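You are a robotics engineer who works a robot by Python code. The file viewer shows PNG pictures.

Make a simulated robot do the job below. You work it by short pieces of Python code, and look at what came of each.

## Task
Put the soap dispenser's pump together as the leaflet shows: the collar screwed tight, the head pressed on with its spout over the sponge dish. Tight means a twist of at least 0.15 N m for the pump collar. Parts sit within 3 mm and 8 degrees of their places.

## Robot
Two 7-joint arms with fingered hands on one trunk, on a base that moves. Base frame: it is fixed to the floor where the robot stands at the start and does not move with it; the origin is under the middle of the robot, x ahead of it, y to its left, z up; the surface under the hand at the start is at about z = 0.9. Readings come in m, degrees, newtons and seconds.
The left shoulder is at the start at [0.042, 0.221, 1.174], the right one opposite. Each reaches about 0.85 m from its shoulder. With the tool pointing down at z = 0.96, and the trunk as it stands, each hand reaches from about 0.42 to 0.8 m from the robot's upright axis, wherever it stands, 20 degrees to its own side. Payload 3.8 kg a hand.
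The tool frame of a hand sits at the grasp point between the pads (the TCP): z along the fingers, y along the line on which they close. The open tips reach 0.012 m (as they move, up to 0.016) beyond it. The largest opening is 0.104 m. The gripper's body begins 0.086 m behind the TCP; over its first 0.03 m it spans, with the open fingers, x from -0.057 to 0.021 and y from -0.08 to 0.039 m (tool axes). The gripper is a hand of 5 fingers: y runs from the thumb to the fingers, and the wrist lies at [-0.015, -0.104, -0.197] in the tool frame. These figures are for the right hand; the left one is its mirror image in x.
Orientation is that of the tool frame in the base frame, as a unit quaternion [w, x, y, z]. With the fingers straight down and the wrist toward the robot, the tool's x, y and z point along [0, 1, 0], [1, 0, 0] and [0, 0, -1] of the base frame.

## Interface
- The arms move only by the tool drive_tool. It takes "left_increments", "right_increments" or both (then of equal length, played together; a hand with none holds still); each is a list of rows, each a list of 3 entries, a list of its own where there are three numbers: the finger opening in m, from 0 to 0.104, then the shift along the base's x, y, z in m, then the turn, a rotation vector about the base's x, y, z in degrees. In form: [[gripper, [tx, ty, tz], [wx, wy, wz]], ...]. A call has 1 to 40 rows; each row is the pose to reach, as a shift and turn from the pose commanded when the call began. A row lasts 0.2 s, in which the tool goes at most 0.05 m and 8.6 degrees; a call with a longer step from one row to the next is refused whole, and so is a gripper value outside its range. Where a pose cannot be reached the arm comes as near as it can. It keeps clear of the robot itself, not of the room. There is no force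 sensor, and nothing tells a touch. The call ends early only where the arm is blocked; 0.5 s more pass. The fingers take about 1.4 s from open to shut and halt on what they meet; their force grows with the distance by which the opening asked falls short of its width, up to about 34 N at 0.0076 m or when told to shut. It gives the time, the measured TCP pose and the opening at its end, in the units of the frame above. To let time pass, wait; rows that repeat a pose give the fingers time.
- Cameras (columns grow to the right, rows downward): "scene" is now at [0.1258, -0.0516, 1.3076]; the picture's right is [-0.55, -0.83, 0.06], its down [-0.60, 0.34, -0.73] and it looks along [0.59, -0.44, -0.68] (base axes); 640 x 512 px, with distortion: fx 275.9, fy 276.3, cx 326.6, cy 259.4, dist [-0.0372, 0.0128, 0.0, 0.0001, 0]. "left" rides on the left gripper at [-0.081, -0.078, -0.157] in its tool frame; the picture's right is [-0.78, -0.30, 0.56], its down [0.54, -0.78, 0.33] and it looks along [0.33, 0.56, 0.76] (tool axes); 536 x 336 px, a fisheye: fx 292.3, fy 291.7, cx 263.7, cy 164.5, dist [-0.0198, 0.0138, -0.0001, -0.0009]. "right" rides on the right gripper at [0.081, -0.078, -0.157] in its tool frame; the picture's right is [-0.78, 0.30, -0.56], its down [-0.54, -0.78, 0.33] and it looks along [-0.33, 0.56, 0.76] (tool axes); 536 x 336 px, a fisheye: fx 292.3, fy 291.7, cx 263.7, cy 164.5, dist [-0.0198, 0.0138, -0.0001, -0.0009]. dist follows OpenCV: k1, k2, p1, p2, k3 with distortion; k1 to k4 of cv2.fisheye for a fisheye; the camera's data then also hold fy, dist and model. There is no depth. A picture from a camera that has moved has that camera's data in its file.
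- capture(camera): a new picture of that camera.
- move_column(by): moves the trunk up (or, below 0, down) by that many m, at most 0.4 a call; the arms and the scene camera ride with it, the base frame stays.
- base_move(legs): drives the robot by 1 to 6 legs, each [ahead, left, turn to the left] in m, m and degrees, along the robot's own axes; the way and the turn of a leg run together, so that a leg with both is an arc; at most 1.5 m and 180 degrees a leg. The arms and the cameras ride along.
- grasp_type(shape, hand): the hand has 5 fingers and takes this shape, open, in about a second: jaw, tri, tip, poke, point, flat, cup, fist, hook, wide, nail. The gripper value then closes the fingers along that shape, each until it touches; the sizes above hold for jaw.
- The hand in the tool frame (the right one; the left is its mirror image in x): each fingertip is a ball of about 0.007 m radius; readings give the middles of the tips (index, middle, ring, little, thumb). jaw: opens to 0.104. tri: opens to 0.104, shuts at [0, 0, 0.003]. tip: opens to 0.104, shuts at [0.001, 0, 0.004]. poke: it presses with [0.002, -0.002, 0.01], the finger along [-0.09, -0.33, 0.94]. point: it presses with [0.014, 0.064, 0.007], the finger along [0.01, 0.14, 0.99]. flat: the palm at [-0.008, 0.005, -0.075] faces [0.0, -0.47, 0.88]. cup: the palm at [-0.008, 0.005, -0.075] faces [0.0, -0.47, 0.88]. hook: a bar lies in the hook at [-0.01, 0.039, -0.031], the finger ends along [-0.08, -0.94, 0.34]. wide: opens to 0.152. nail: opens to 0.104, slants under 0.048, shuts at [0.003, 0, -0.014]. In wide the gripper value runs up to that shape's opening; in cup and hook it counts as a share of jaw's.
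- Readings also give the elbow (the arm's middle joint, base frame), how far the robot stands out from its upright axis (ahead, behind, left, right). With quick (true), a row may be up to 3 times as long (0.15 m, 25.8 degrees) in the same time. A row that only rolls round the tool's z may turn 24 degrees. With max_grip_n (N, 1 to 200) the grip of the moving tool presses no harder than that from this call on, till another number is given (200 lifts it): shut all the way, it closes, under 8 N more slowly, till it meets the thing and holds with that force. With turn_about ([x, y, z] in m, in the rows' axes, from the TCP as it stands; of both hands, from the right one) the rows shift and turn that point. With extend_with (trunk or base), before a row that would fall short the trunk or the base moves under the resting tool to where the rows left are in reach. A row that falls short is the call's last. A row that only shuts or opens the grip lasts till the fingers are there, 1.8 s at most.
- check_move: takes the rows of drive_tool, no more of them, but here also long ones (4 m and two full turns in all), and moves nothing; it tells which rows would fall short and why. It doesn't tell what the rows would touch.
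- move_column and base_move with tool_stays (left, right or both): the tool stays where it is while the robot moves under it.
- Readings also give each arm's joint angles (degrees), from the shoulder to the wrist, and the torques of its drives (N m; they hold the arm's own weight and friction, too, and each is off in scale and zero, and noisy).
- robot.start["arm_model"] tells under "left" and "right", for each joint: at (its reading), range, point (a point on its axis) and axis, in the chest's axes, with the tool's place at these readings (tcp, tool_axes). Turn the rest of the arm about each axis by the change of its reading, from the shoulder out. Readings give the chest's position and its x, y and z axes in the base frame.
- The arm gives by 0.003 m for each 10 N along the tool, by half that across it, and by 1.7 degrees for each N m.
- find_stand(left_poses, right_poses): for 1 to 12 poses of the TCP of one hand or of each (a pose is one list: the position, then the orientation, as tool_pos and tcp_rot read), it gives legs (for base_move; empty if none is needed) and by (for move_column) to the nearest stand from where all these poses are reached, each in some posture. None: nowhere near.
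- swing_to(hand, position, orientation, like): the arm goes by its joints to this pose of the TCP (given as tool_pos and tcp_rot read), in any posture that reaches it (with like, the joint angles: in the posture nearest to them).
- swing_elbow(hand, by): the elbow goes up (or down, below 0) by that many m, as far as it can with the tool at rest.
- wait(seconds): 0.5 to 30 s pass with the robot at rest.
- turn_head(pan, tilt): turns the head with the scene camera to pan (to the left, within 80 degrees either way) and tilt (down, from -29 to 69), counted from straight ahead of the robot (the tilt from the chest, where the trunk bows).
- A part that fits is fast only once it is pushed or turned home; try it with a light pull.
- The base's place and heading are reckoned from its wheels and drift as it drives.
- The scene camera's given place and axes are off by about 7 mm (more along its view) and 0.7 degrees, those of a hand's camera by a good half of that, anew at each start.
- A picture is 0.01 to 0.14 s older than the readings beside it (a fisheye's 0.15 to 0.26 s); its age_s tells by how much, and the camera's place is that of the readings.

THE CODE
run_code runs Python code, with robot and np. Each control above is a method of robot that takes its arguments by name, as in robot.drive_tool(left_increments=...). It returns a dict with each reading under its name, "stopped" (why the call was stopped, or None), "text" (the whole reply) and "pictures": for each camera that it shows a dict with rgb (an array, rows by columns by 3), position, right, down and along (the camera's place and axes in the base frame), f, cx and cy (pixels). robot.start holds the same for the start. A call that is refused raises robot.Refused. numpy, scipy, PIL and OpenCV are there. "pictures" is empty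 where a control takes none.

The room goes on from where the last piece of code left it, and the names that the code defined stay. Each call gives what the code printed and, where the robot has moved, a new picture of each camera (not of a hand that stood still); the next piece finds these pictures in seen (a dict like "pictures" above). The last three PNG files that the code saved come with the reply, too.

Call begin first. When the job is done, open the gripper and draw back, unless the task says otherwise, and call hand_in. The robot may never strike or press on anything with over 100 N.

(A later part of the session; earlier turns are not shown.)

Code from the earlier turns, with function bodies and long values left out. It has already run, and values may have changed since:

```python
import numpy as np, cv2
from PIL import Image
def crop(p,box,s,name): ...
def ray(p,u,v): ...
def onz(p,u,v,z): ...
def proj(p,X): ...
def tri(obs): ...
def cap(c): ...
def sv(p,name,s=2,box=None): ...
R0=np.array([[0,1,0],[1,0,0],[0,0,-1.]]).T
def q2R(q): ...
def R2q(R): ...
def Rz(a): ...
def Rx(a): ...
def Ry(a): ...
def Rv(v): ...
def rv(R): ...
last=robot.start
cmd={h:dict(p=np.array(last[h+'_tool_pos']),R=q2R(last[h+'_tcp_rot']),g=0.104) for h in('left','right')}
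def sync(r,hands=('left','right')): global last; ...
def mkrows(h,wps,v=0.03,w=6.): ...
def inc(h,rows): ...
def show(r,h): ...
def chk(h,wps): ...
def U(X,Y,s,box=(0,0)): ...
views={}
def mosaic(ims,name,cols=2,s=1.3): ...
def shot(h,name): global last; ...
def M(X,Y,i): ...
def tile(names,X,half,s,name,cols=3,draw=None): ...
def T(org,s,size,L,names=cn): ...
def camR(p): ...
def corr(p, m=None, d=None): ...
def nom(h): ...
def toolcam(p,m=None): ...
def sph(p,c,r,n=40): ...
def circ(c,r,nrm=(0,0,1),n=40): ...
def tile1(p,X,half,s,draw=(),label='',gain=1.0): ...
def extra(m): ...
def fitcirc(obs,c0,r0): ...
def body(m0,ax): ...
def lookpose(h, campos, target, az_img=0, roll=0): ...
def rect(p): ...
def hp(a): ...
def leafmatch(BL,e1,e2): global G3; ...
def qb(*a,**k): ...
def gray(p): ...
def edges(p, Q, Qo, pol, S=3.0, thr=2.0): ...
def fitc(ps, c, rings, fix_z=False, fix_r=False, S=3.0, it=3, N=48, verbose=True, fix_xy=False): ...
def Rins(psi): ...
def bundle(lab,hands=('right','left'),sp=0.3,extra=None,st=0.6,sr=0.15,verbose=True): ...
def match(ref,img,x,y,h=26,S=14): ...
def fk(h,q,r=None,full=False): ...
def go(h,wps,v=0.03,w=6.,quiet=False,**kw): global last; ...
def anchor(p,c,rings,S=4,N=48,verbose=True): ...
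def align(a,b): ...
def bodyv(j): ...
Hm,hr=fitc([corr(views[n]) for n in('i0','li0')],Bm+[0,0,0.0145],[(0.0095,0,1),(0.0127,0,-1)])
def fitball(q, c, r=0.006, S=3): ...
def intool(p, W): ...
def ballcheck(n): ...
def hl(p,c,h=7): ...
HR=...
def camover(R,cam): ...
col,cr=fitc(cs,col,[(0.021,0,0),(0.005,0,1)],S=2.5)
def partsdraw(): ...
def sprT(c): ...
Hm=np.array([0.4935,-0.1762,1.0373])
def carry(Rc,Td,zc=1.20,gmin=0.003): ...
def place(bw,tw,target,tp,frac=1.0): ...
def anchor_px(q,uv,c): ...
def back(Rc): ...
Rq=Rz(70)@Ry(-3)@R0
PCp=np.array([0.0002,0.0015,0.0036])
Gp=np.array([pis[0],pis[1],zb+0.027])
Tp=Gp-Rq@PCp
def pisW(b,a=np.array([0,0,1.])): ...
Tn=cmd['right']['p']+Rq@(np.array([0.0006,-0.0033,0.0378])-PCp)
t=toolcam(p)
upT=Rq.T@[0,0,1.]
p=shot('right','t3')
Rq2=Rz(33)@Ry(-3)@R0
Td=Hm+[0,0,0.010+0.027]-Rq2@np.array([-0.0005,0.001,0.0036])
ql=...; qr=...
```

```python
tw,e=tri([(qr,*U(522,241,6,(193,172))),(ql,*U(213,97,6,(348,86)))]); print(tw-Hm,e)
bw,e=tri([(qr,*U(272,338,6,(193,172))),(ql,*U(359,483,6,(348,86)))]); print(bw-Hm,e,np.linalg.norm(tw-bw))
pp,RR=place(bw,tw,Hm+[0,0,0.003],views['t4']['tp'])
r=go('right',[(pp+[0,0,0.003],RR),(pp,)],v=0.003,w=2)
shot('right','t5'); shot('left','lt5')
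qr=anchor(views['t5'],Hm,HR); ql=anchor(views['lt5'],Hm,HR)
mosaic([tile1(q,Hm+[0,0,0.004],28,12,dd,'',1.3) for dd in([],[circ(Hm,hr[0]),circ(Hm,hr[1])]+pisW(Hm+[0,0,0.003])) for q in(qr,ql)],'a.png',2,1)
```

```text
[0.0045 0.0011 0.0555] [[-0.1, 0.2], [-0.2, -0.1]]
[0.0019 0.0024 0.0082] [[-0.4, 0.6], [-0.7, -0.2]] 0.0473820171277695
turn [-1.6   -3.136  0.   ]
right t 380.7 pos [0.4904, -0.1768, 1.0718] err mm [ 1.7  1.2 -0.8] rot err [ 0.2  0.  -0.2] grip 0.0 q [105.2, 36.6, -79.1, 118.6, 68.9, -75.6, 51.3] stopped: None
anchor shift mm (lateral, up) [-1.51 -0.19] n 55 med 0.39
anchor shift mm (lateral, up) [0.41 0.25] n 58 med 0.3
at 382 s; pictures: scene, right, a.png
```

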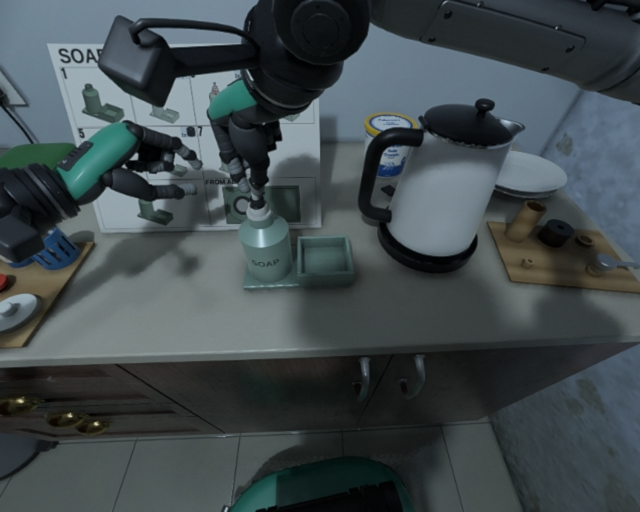

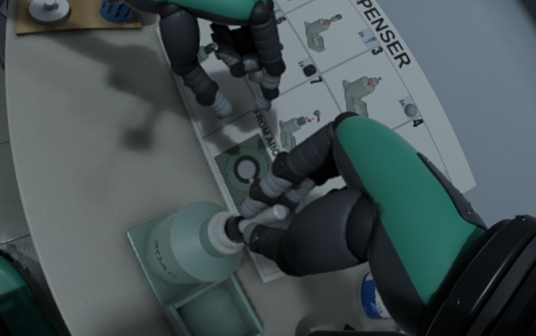

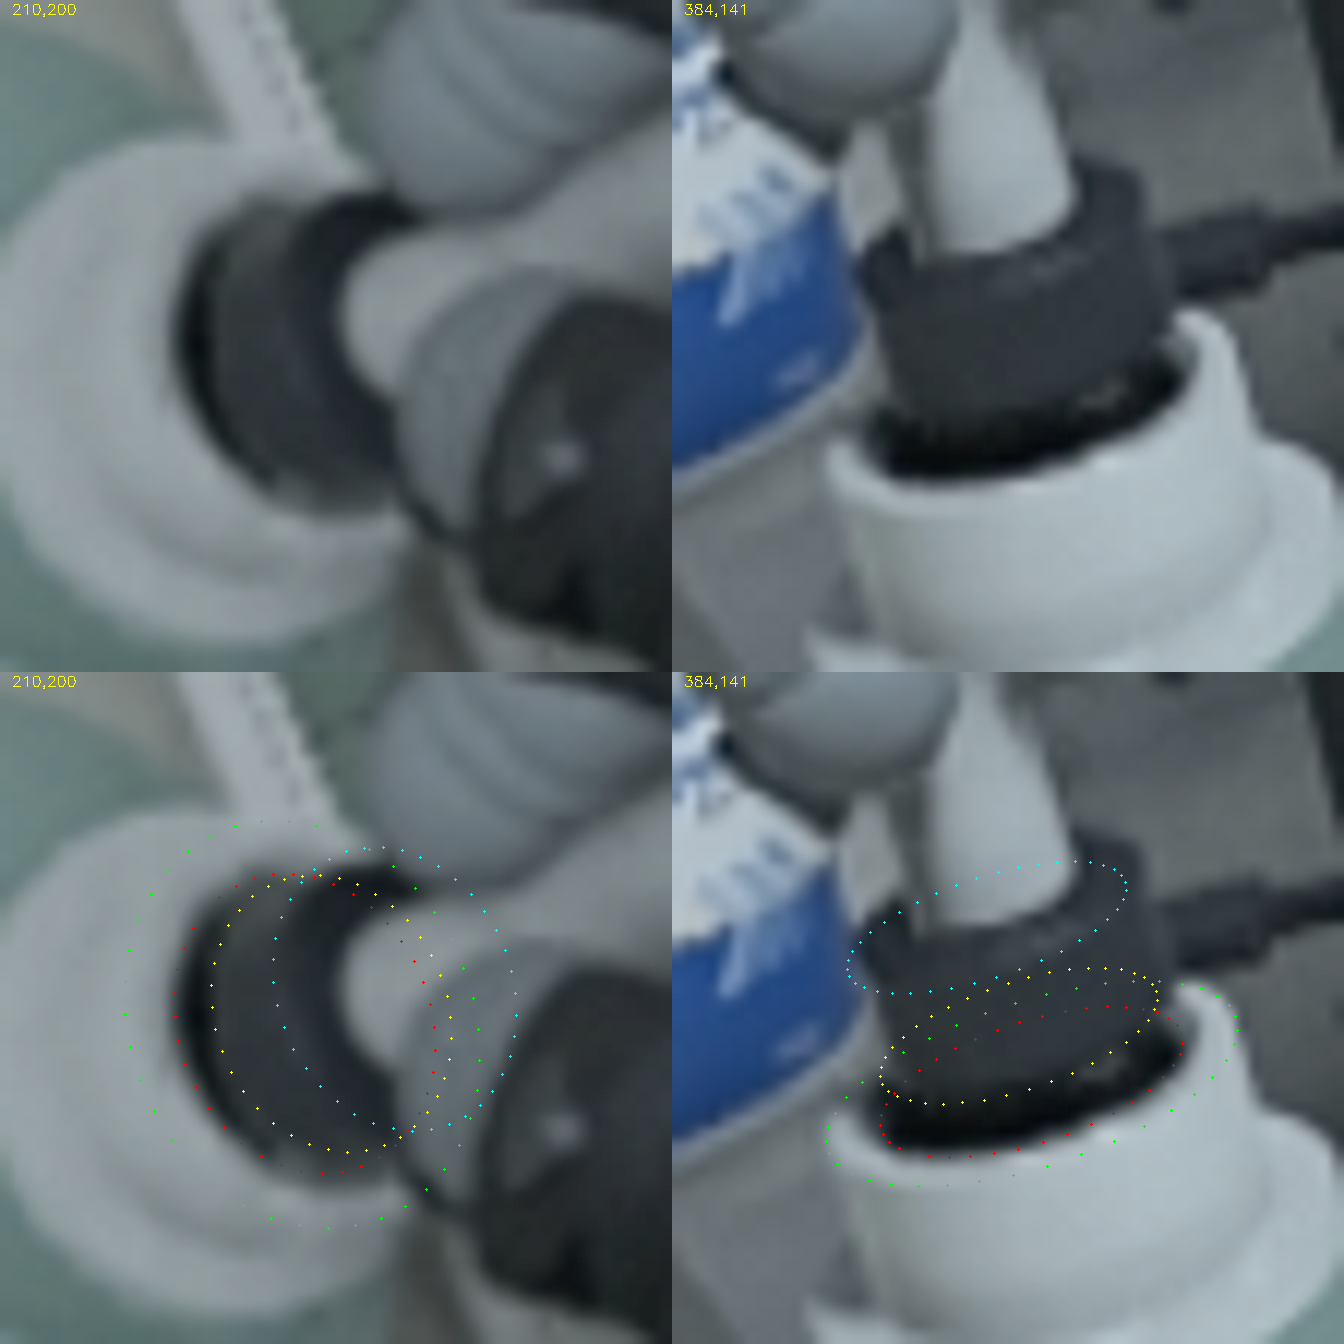

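```python
pp=cmd['right']['p']+[0.0008,0.0008,0]
r=go('right',[(pp+[0,0,-0.0005],),(pp+[0,0,-0.003],)],v=0.002)
shot('right','t6'); shot('left','lt6')
qr=anchor(views['t6'],Hm,HR); ql=anchor(views['lt6'],Hm,HR)
mosaic([tile1(q,Hm+[0,0,0.004],28,12,dd,'',1.3) for dd in([],[circ(Hm,hr[0]),circ(Hm,hr[1])]+pisW(Hm+[0,0,0.001])) for q in(qr,ql)],'a.png',2,1)
```

```text
right t 382.9 pos [0.4918, -0.1752, 1.0707] err mm [2.3 2.  1.1] rot err [ 0.1  0.1 -0.2] grip 0.0 q [105.0, 36.3, -79.3, 118.5, 68.5, -75.4, 51.3] stopped: None
anchor shift mm (lateral, up) [-1.24  0.37] n 54 med 0.45
anchor shift mm (lateral, up) [0.7  0.21] n 70 med 0.51
at 384 s; pictures: scene, a.png
```

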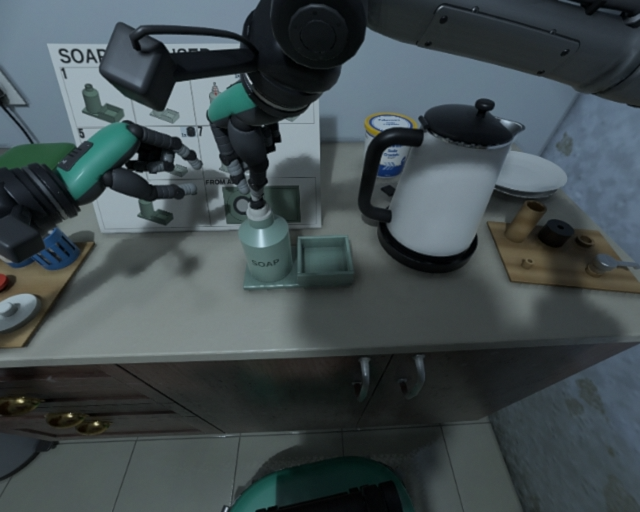

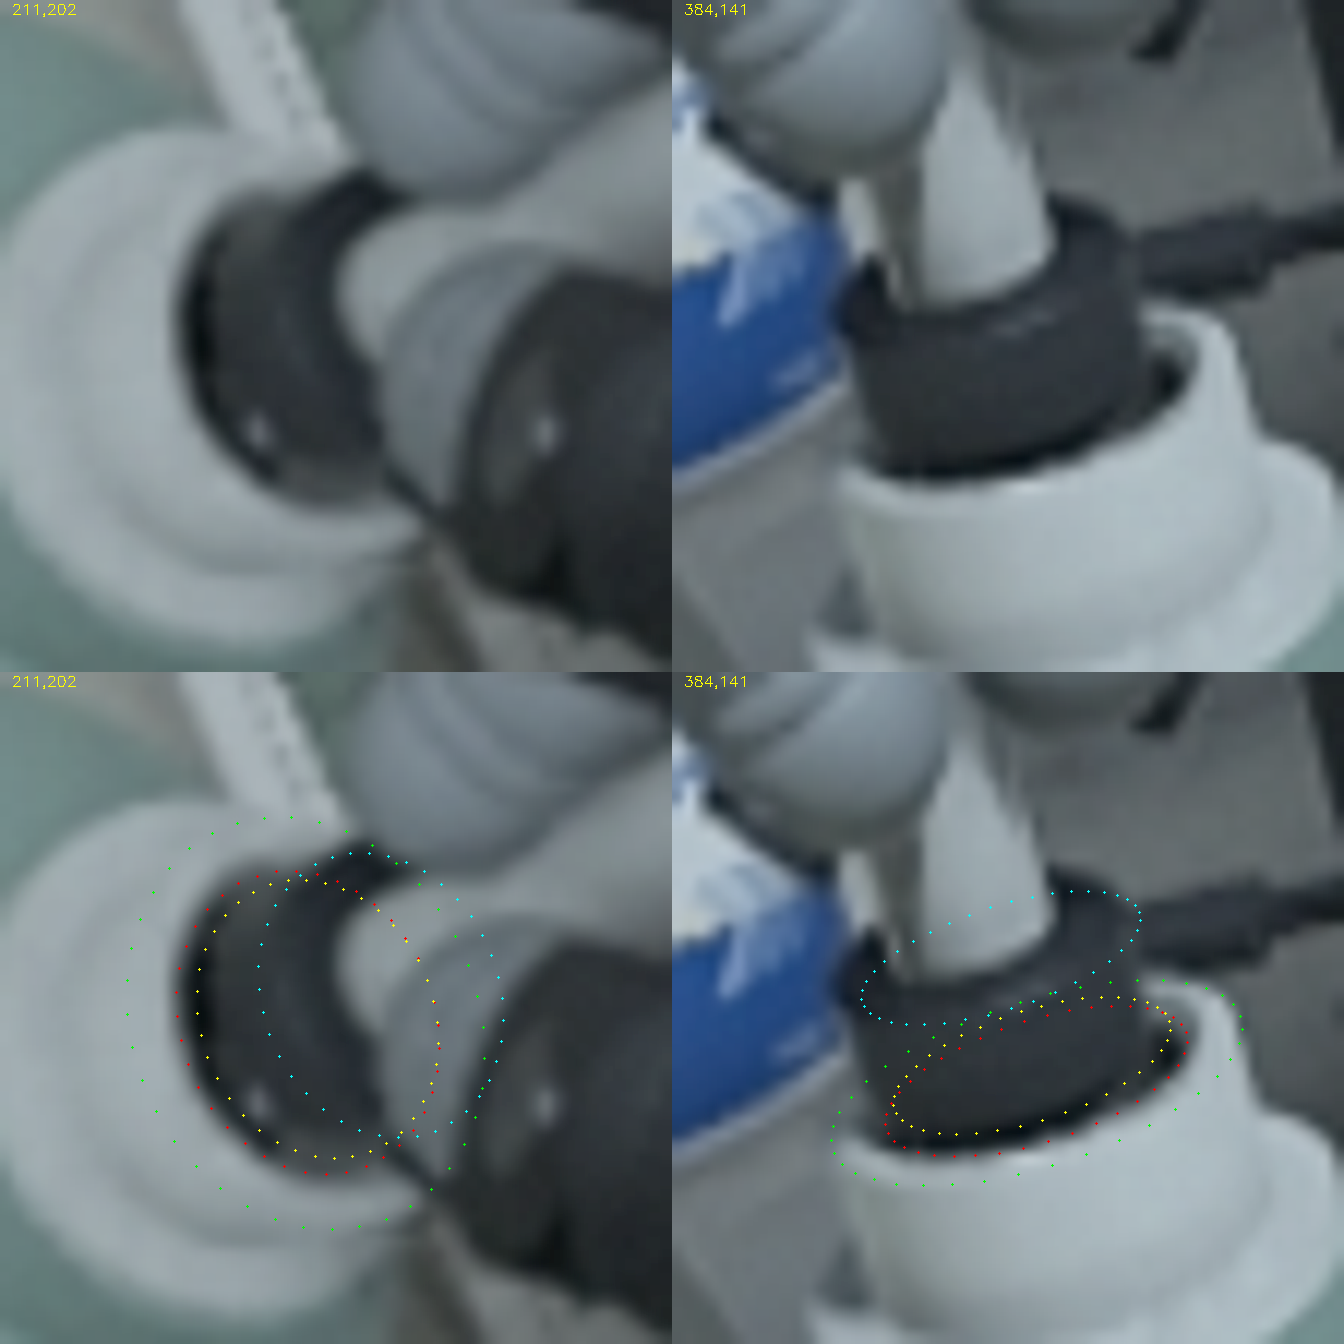

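```python
def pischeck(n,h=0.001):
    shot('right',n); shot('left','l'+n)
    qr=anchor(views[n],Hm,HR); ql=corr(views['l'+n]); ql['position']=ql['position']-0.0003*np.array([-0.84,-0.54,0])
    mosaic([tile1(q,Hm+[0,0,0.004],28,12,dd,'',1.3) for dd in([],[circ(Hm,hr[0]),circ(Hm,hr[1])]+pisW(Hm+[0,0,h])) for q in(qr,ql)],'a.png',2,1)
r=go('right',[(cmd['right']['p']+[-0.001,-0.0001,0],),(None,)])
pischeck('t7')
```

```text
right t 384.4 pos [0.4914, -0.175, 1.0702] err mm [2.9 2.3 0.6] rot err [ 0.1  0.1 -0.2] grip 0.0 q [104.9, 36.3, -79.3, 118.5, 68.4, -75.4, 51.4] stopped: None
anchor shift mm (lateral, up) [-0.96 -0.4 ] n 49 med 0.49
at 385 s; pictures: scene, a.png
```

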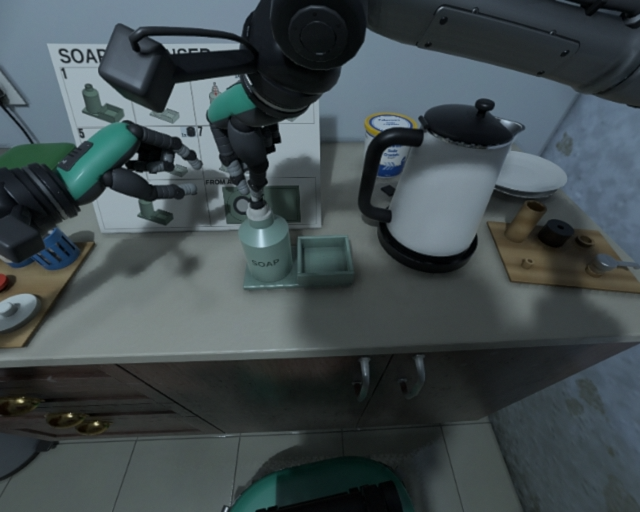

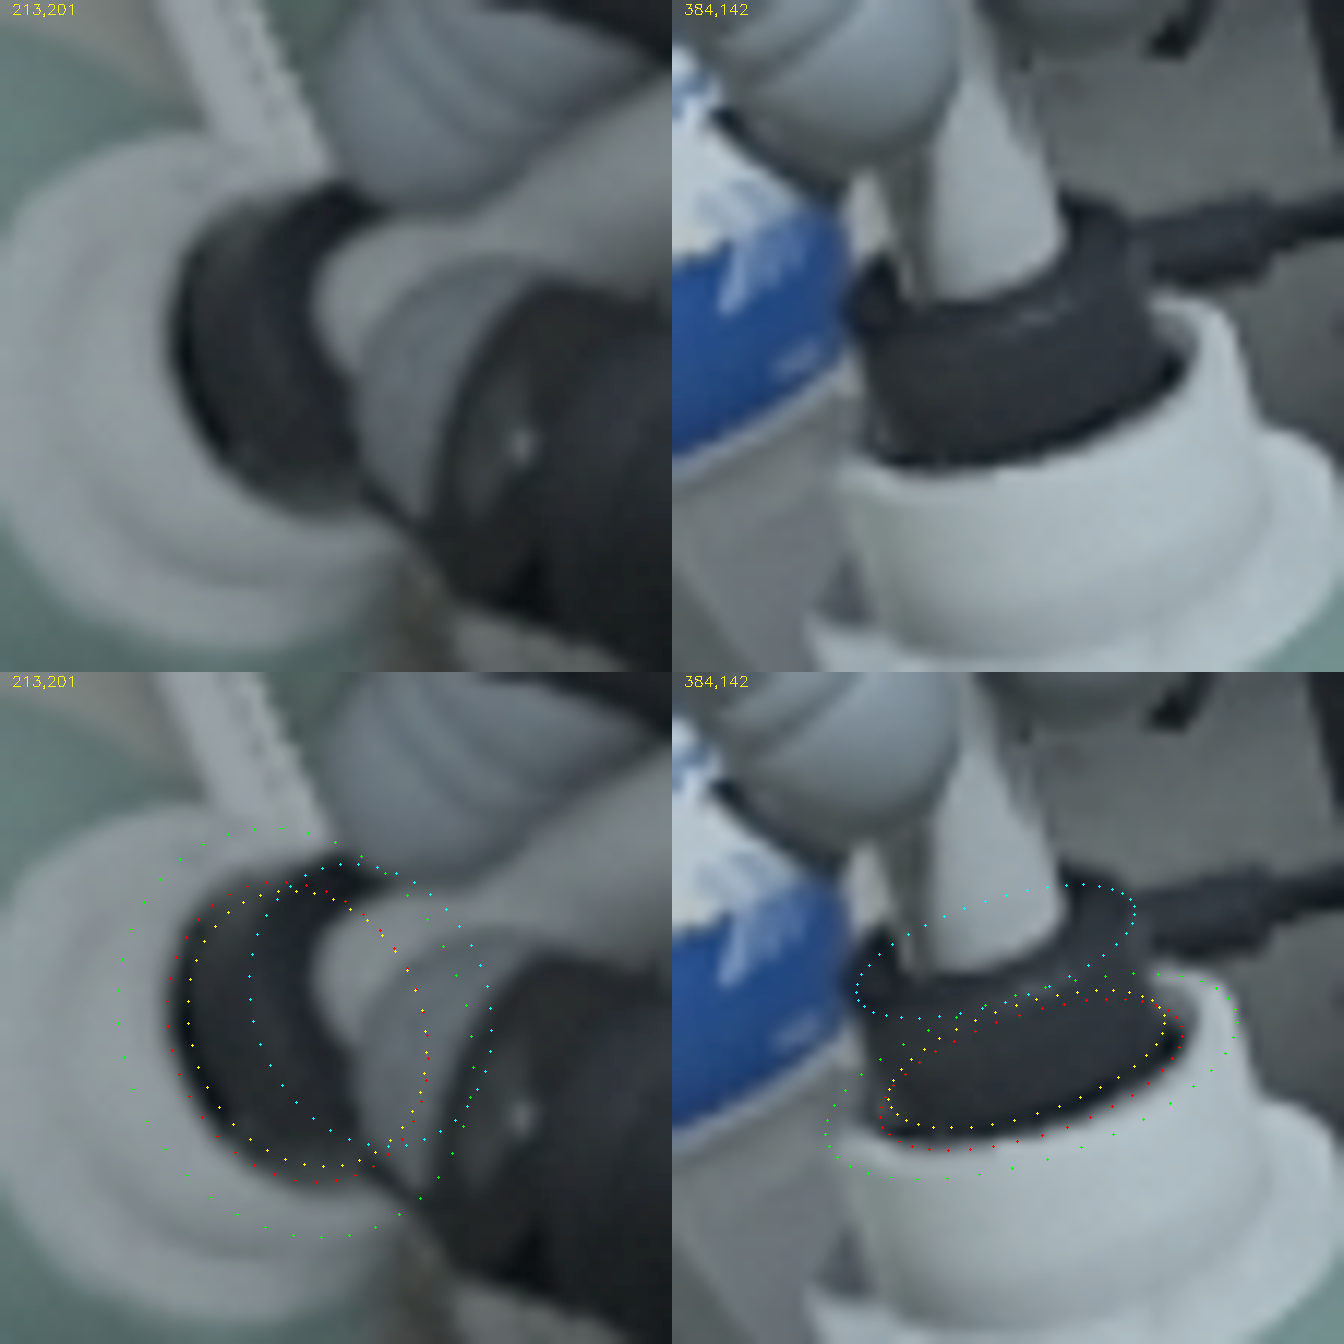

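```python
r=go('right',[(cmd['right']['p']+[-0.0003,0,-0.004],)],v=0.001)
pischeck('t8',-0.003)
```

```text
right t 386.6 pos [0.4915, -0.175, 1.0656] err mm [3.3 2.3 0. ] rot err [ 0.3 -0.  -0.1] grip 0.0 q [104.5, 36.5, -79.6, 118.9, 67.9, -75.2, 51.7] stopped: None
anchor shift mm (lateral, up) [ 0.66 -1.93] n 45 med 0.44
at 388 s; pictures: scene, right, a.png
```

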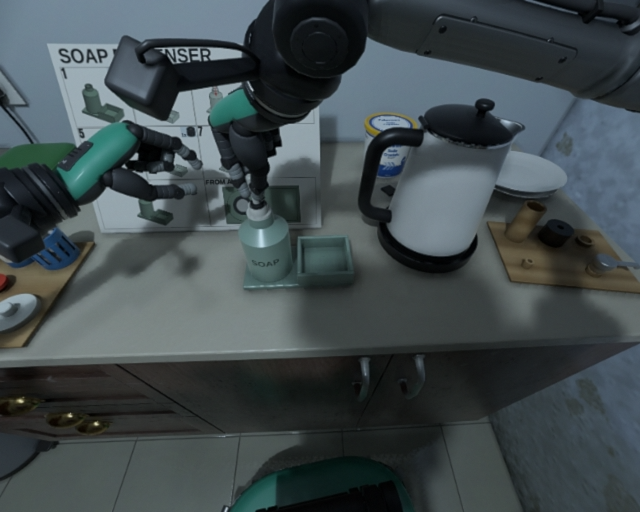

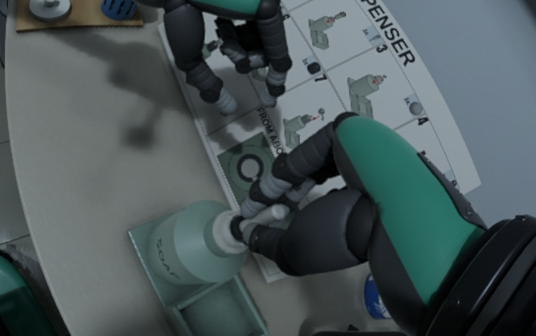

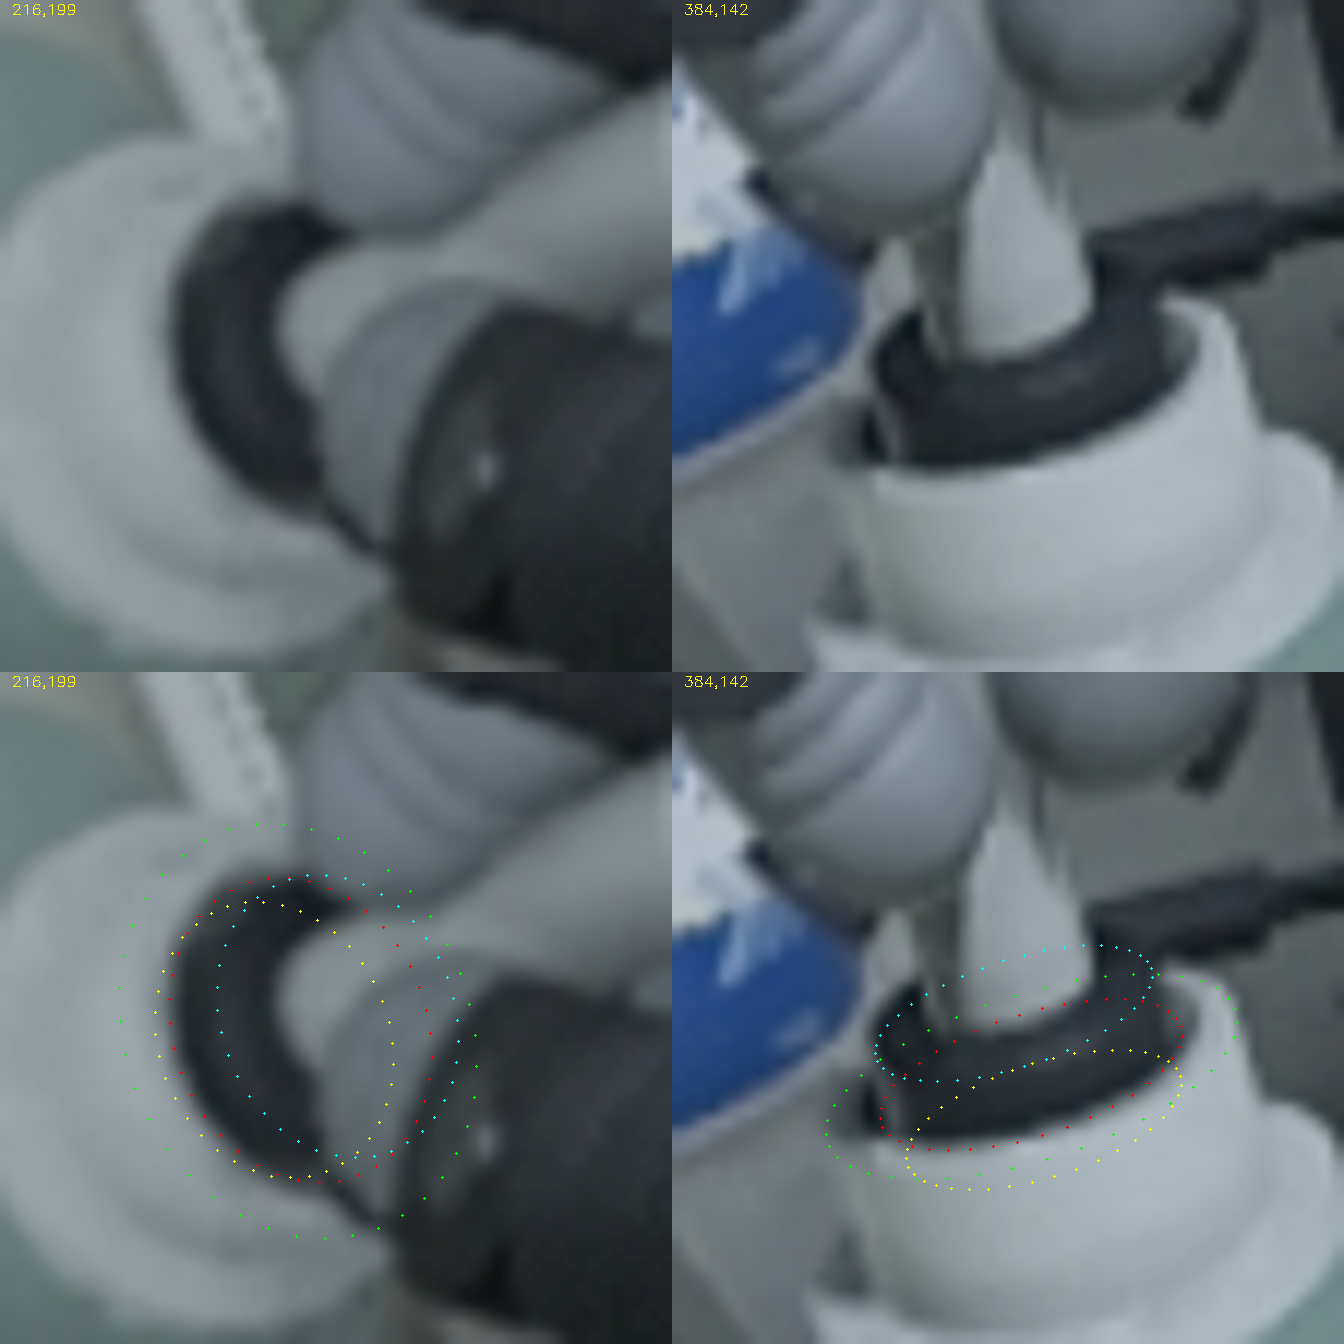

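```python
r=go('right',[(cmd['right']['p']+[0,0,-0.010],)],v=0.002)
shot('left','lt9')
r=go('right',[(None,None,0.010),(None,),(None,),(None,None,0.018),(None,),(None,None,0.026),(None,)])
shot('left','lt10')
r=go('right',[(cmd['right']['p']+[0,0,0.05],)],v=0.01)
shot('left','lt11'); shot('right','t11')
mosaic([tile1(corr(views[n]),Hm+[0,0,0.012],48,7,[],n,1.2) for n in('lt9','lt10','lt11','t11')],'a.png',2,1)
```

```text
right t 388.9 pos [0.4902, -0.1753, 1.0547] err mm [ 2.   2.  -0.9] rot err [ 0.1 -0.  -0.3] grip 0.0 q [103.5, 36.8, -80.3, 119.6, 66.5, -74.6, 52.2] stopped: None
right t 392.4 pos [0.4902, -0.1752, 1.0549] err mm [ 2.   2.1 -0.7] rot err [ 0.1 -0.  -0.3] grip 0.0238 q [103.5, 36.8, -80.3, 119.6, 66.5, -74.6, 52.2] stopped: None
right t 394.3 pos [0.4904, -0.1768, 1.1051] err mm [ 2.2  0.5 -0.5] rot err [ 0.1 -0.  -0.3] grip 0.0238 q [108.0, 35.6, -76.7, 116.3, 73.1, -77.8, 49.4] stopped: None
at 395 s; pictures: scene, right, a.png
```

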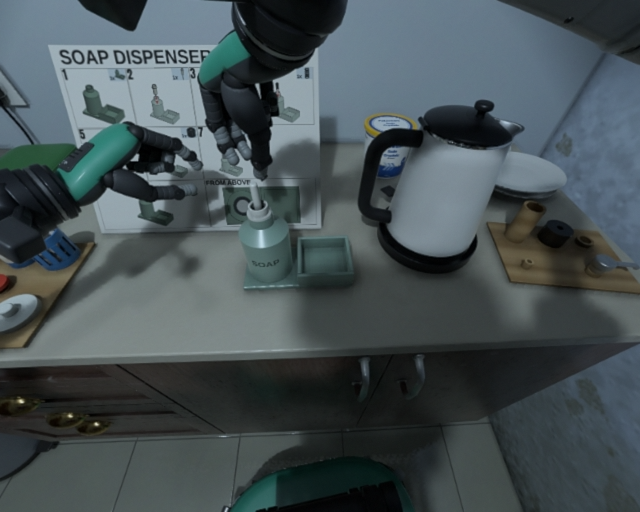

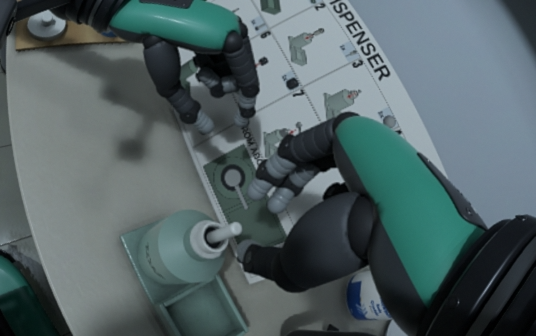

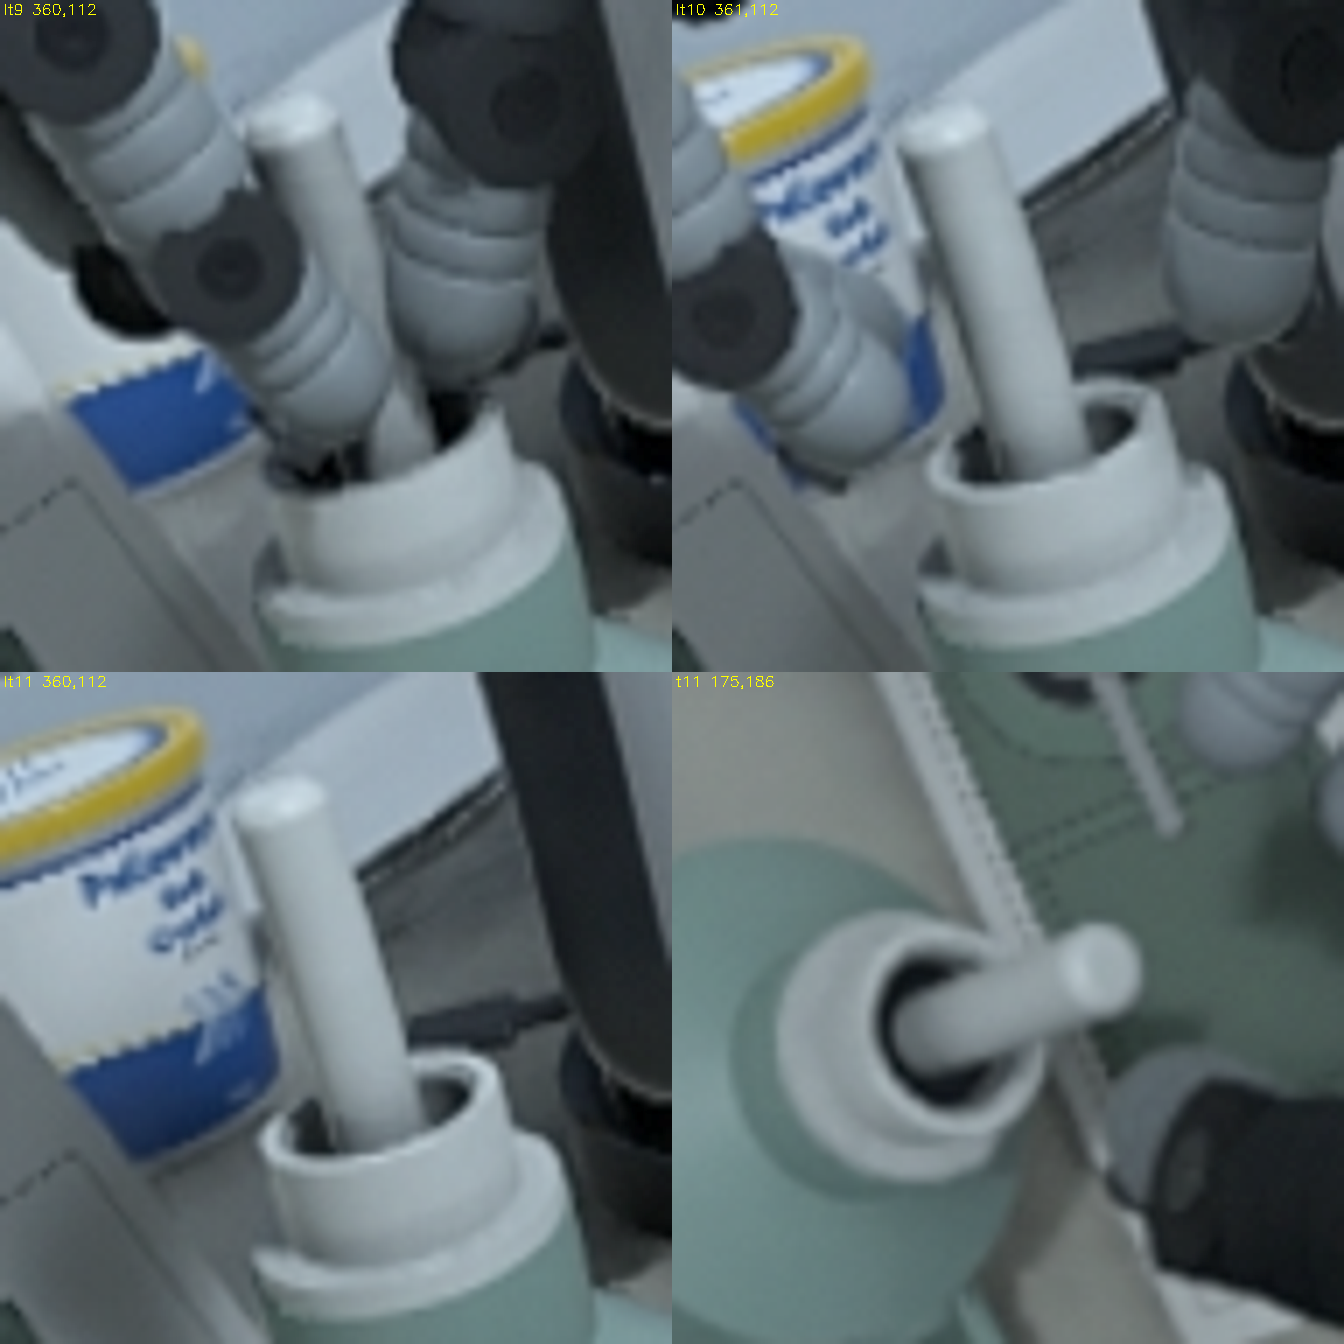

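```python
qr=anchor(views['t11'],Hm,HR); ql=corr(views['lt11'])
St,e=tri([(qr,*U(429,299,7,(175,186))),(ql,*U(281,129,7,(360,112)))]); print(St-Hm,e)
print(last['chest position'],last['left_joint angles'],last['left_tool_pos'],last['left_elbow'])
r=back(Rz(20)@R0); print(r['right_elbow'])
Rc=Rz(5)@Ry(-1)@R0; PCc=np.array([0.0002,0.0003,0.0037])
Gc=col-[0,0,0.010]; Tc=Gc-Rc@PCc
r=go('right',[(Tc+[0,0,0.09],Rc,0.06),(Tc+[0,0,0.03],Rc)],v=0.02); print(r['right_elbow'])
p=shot('right','u0'); q=corr(p); print(p['tips'][[0,1,4]].tolist())
CR=[(0.0224,0,0),(0.005,0,1)]
qa=anchor(p,col,CR); print('in tool',intool(p,Gc+(q['position']-qa['position'])),p['tR'].T@(Gc-p['tp']))
def colW(t,a=np.array([0,0,1.])): return [circ(t,0.0224,a,60),circ(t,0.005,a,20),circ(t-a*0.0295,0.0224,a,60)]
Image.fromarray(tile1(qa,Gc,70,6,colW(col),'',1.5)).save('a.png')
```

```text
anchor shift mm (lateral, up) [-0.32 -1.11] n 81 med 0.2
[-0.0007  0.0003  0.0342] [[-0.1, 0.1], [-0.2, -0.0]]
[0.0396, -0.1907, 1.1628] [58.3, 73.3, -57.1, 122.6, 90.0, -6.0, 1.0] [0.5535, -0.0874, 1.0542] [0.1743, 0.3033, 1.0994]
right t 400.3 pos [0.4229, -0.6512, 1.082] err mm [ 2.9 -1.2  2. ] rot err [ 0.4 -0.3 -0.2] grip 0.0239 q [93.3, 108.0, -66.4, 111.3, 108.2, -71.6, -14.8] stopped: None
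[0.0153, -0.6958, 1.1701]
right t 402.6 pos [0.4739, -0.6997, 0.9636] err mm [0.2 1.6 1.4] rot err [ 0.4  0.1 -0.2] grip 0.0605 q [82.5, 103.8, -77.4, 104.7, 96.2, -49.4, -4.7] stopped: None
[0.042, -0.7028, 1.1733]
[[0.009, 0.0372, 0.0038], [-0.0091, 0.0368, 0.0042], [-0.0001, -0.038, 0.0027]]
anchor shift mm (lateral, up) [ 1.55 -0.41] n 77 med 0.41
in tool [-0.0027 -0.0009  0.0362] [-0.0015 -0.0008  0.0353]
at 403 s; pictures: scene, right, a.png
```

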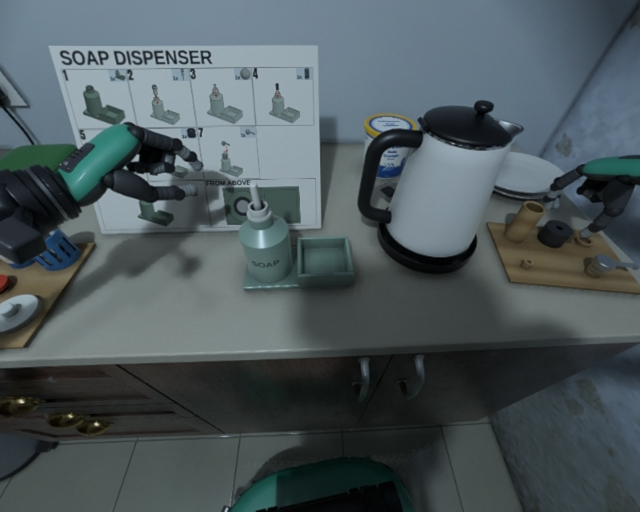

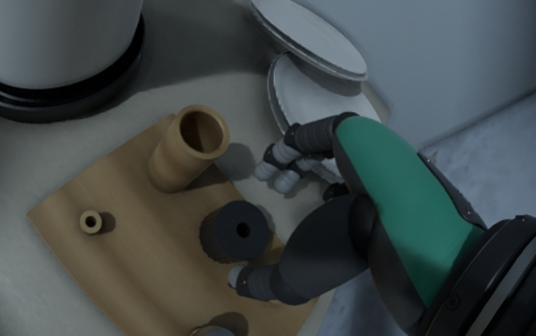

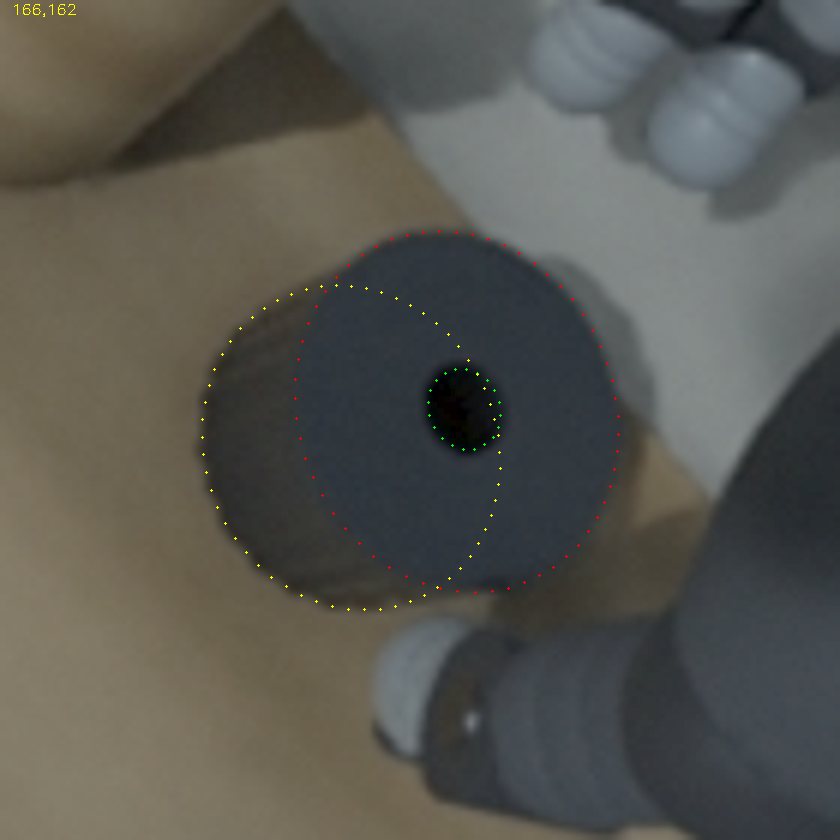

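```python
Tn=cmd['right']['p']+Rc@(np.array([-0.0026,-0.0009,0.0358])-PCc)
r=go('right',[(Tn+[0,0,0.018],),(Tn,)],v=0.007)
p=shot('right','u1'); q=corr(p); qa=anchor(p,col,CR); ct=intool(p,Gc+(q['position']-qa['position'])); print('in tool',ct,p['tR'].T@(Gc-p['tp']))
if np.abs(ct-PCc).max()<0.002:
    r=go('right',[(None,None,0.051),(None,None,0.0),(None,),(None,)],max_grip_n=8)
    p=shot('right','u2'); print(p['tips'][[0,1,4]].tolist(),last['right_grip_width'])
    r=go('right',[(cmd['right']['p']+[0,0,0.006],)],v=0.003)
    robot.wait(seconds=3)
    p=shot('right','u3'); print(p['tips'][[0,1,4]].tolist(),last['right_grip_width'])
    upT=Rc.T@[0,0,1.]
    mosaic([tile1(toolcam(views[n]),PCc,56,6,colW(PCc+upT*0.010,upT),n,1.5) for n in('u2','u3')],'a.png',2,1)
```

```text
right t 404.9 pos [0.4749, -0.7023, 0.9308] err mm [1.6 1.9 0.8] rot err [ 0.3  0.2 -0.1] grip 0.0605 q [79.9, 103.3, -80.7, 103.9, 95.9, -43.8, -5.8] stopped: None
anchor shift mm (lateral, up) [-0.6   0.36] n 77 med 0.51
in tool [0.0006 0.0001 0.0019] [ 0.0013 -0.0009  0.0026]
right t 407.5 pos [0.4751, -0.7023, 0.931] err mm [1.8 1.9 1. ] rot err [ 0.4  0.1 -0.2] grip 0.0388 q [80.0, 103.3, -80.7, 103.9, 95.9, -43.8, -5.8] stopped: None
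[[0.0088, 0.0259, 0.0041], [-0.0089, 0.0261, 0.0032], [0.001, -0.0288, 0.0027]] 0.0387
right t 408.8 pos [0.4748, -0.7032, 0.9355] err mm [ 1.5  1.  -0.5] rot err [ 0.4  0.1 -0.2] grip 0.0387 q [80.2, 103.3, -80.0, 103.9, 96.1, -44.7, -5.7] stopped: None
[[0.0088, 0.0259, 0.0041], [-0.0089, 0.0261, 0.0032], [-0.0008, -0.0267, 0.0031]] 0.0386
at 412 s; pictures: scene, right, a.png
```

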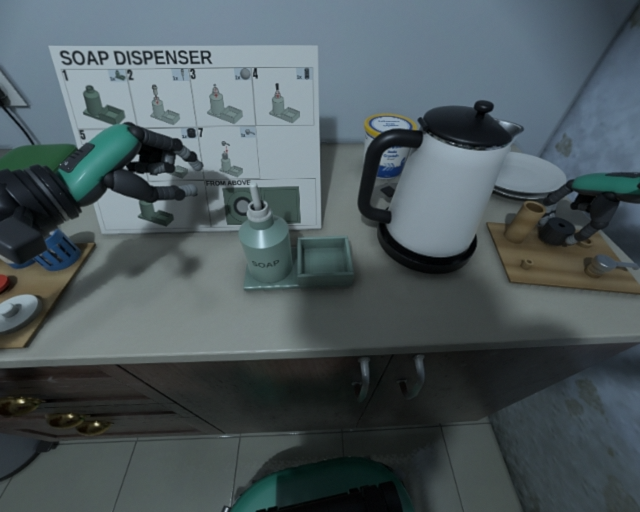

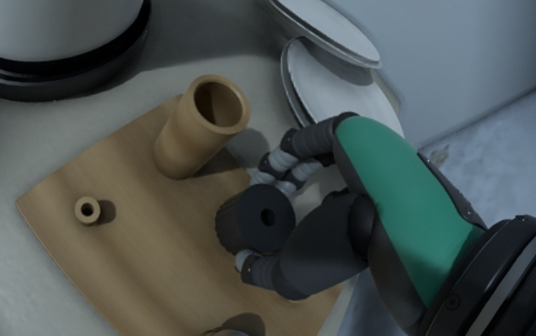

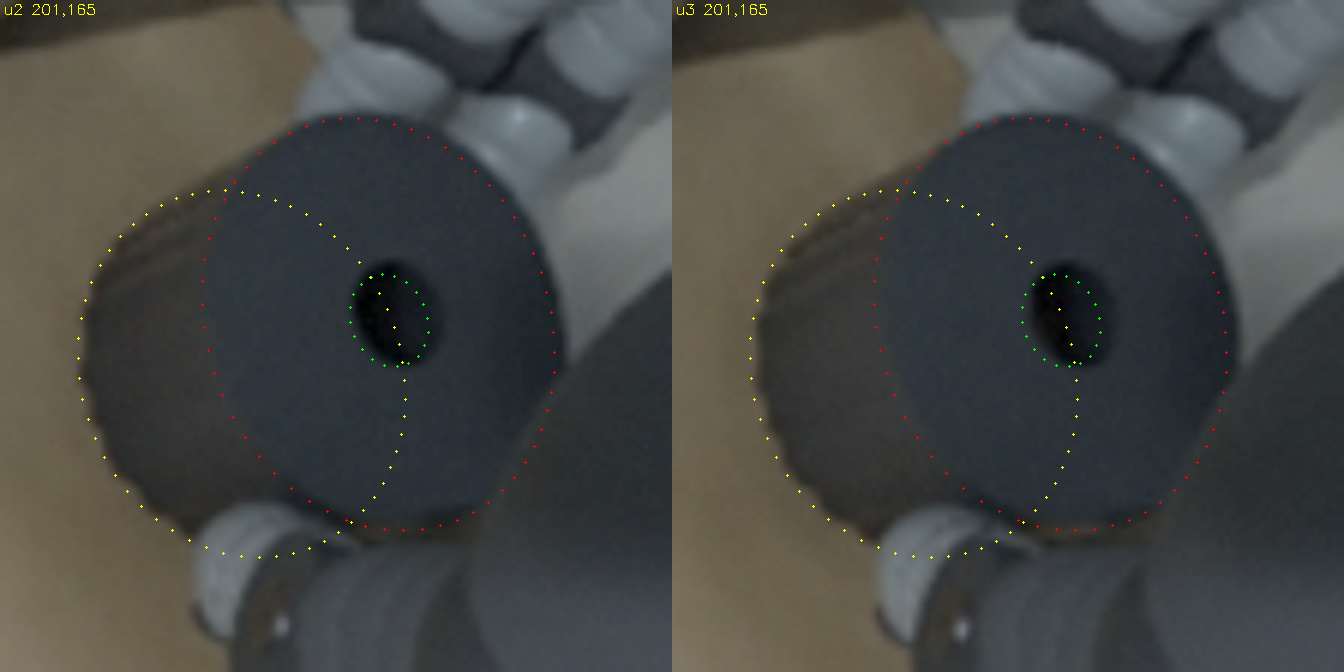

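```python
Rc2=Rz(33)@Ry(-1)@R0
Td=np.array([St[0],St[1],St[2]+0.007+0.018])-Rc2@PCc-[0.002,0.0015,0]
if carry(Rc2,Td,zc=1.21):
    shot('right','u4'); shot('left','lu4')
    qr=anchor(views['u4'],Hm,HR); ql=corr(views['lu4'])
    ctop=St+[0,0,0.007+0.0295]
    mosaic([tile1(q,St+[0,0,0.0],84,4,dd,'',1.5) for dd in([],[circ(Hm,hr[1])]+colW(ctop)+[circ(St,0.0045,n=16)]) for q in(qr,ql)],'a.png',2,1)
```

```text
every row is in reach
right fingertips at the last pose, as now bent (base frame): [[0.509, -0.155, 1.097], [0.519, -0.17, 1.097], [0.501, -0.2, 1.166], [0.507, -0.211, 1.17], [0.47, -0.192, 1.097]]
right t 421.5 pos [0.4939, -0.1747, 1.1002] err mm [3.3 3.1 0. ] rot err [ 0.3 -0.3 -0.2] grip 0.0386 q [101.4, 33.1, -70.1, 112.6, 73.7, -82.5, 46.4] stopped: None
[0.3408, -0.5495, 1.1828]
anchor shift mm (lateral, up) [-0.93 -1.55] n 38 med 0.1
at 423 s; pictures: scene, right, a.png
```

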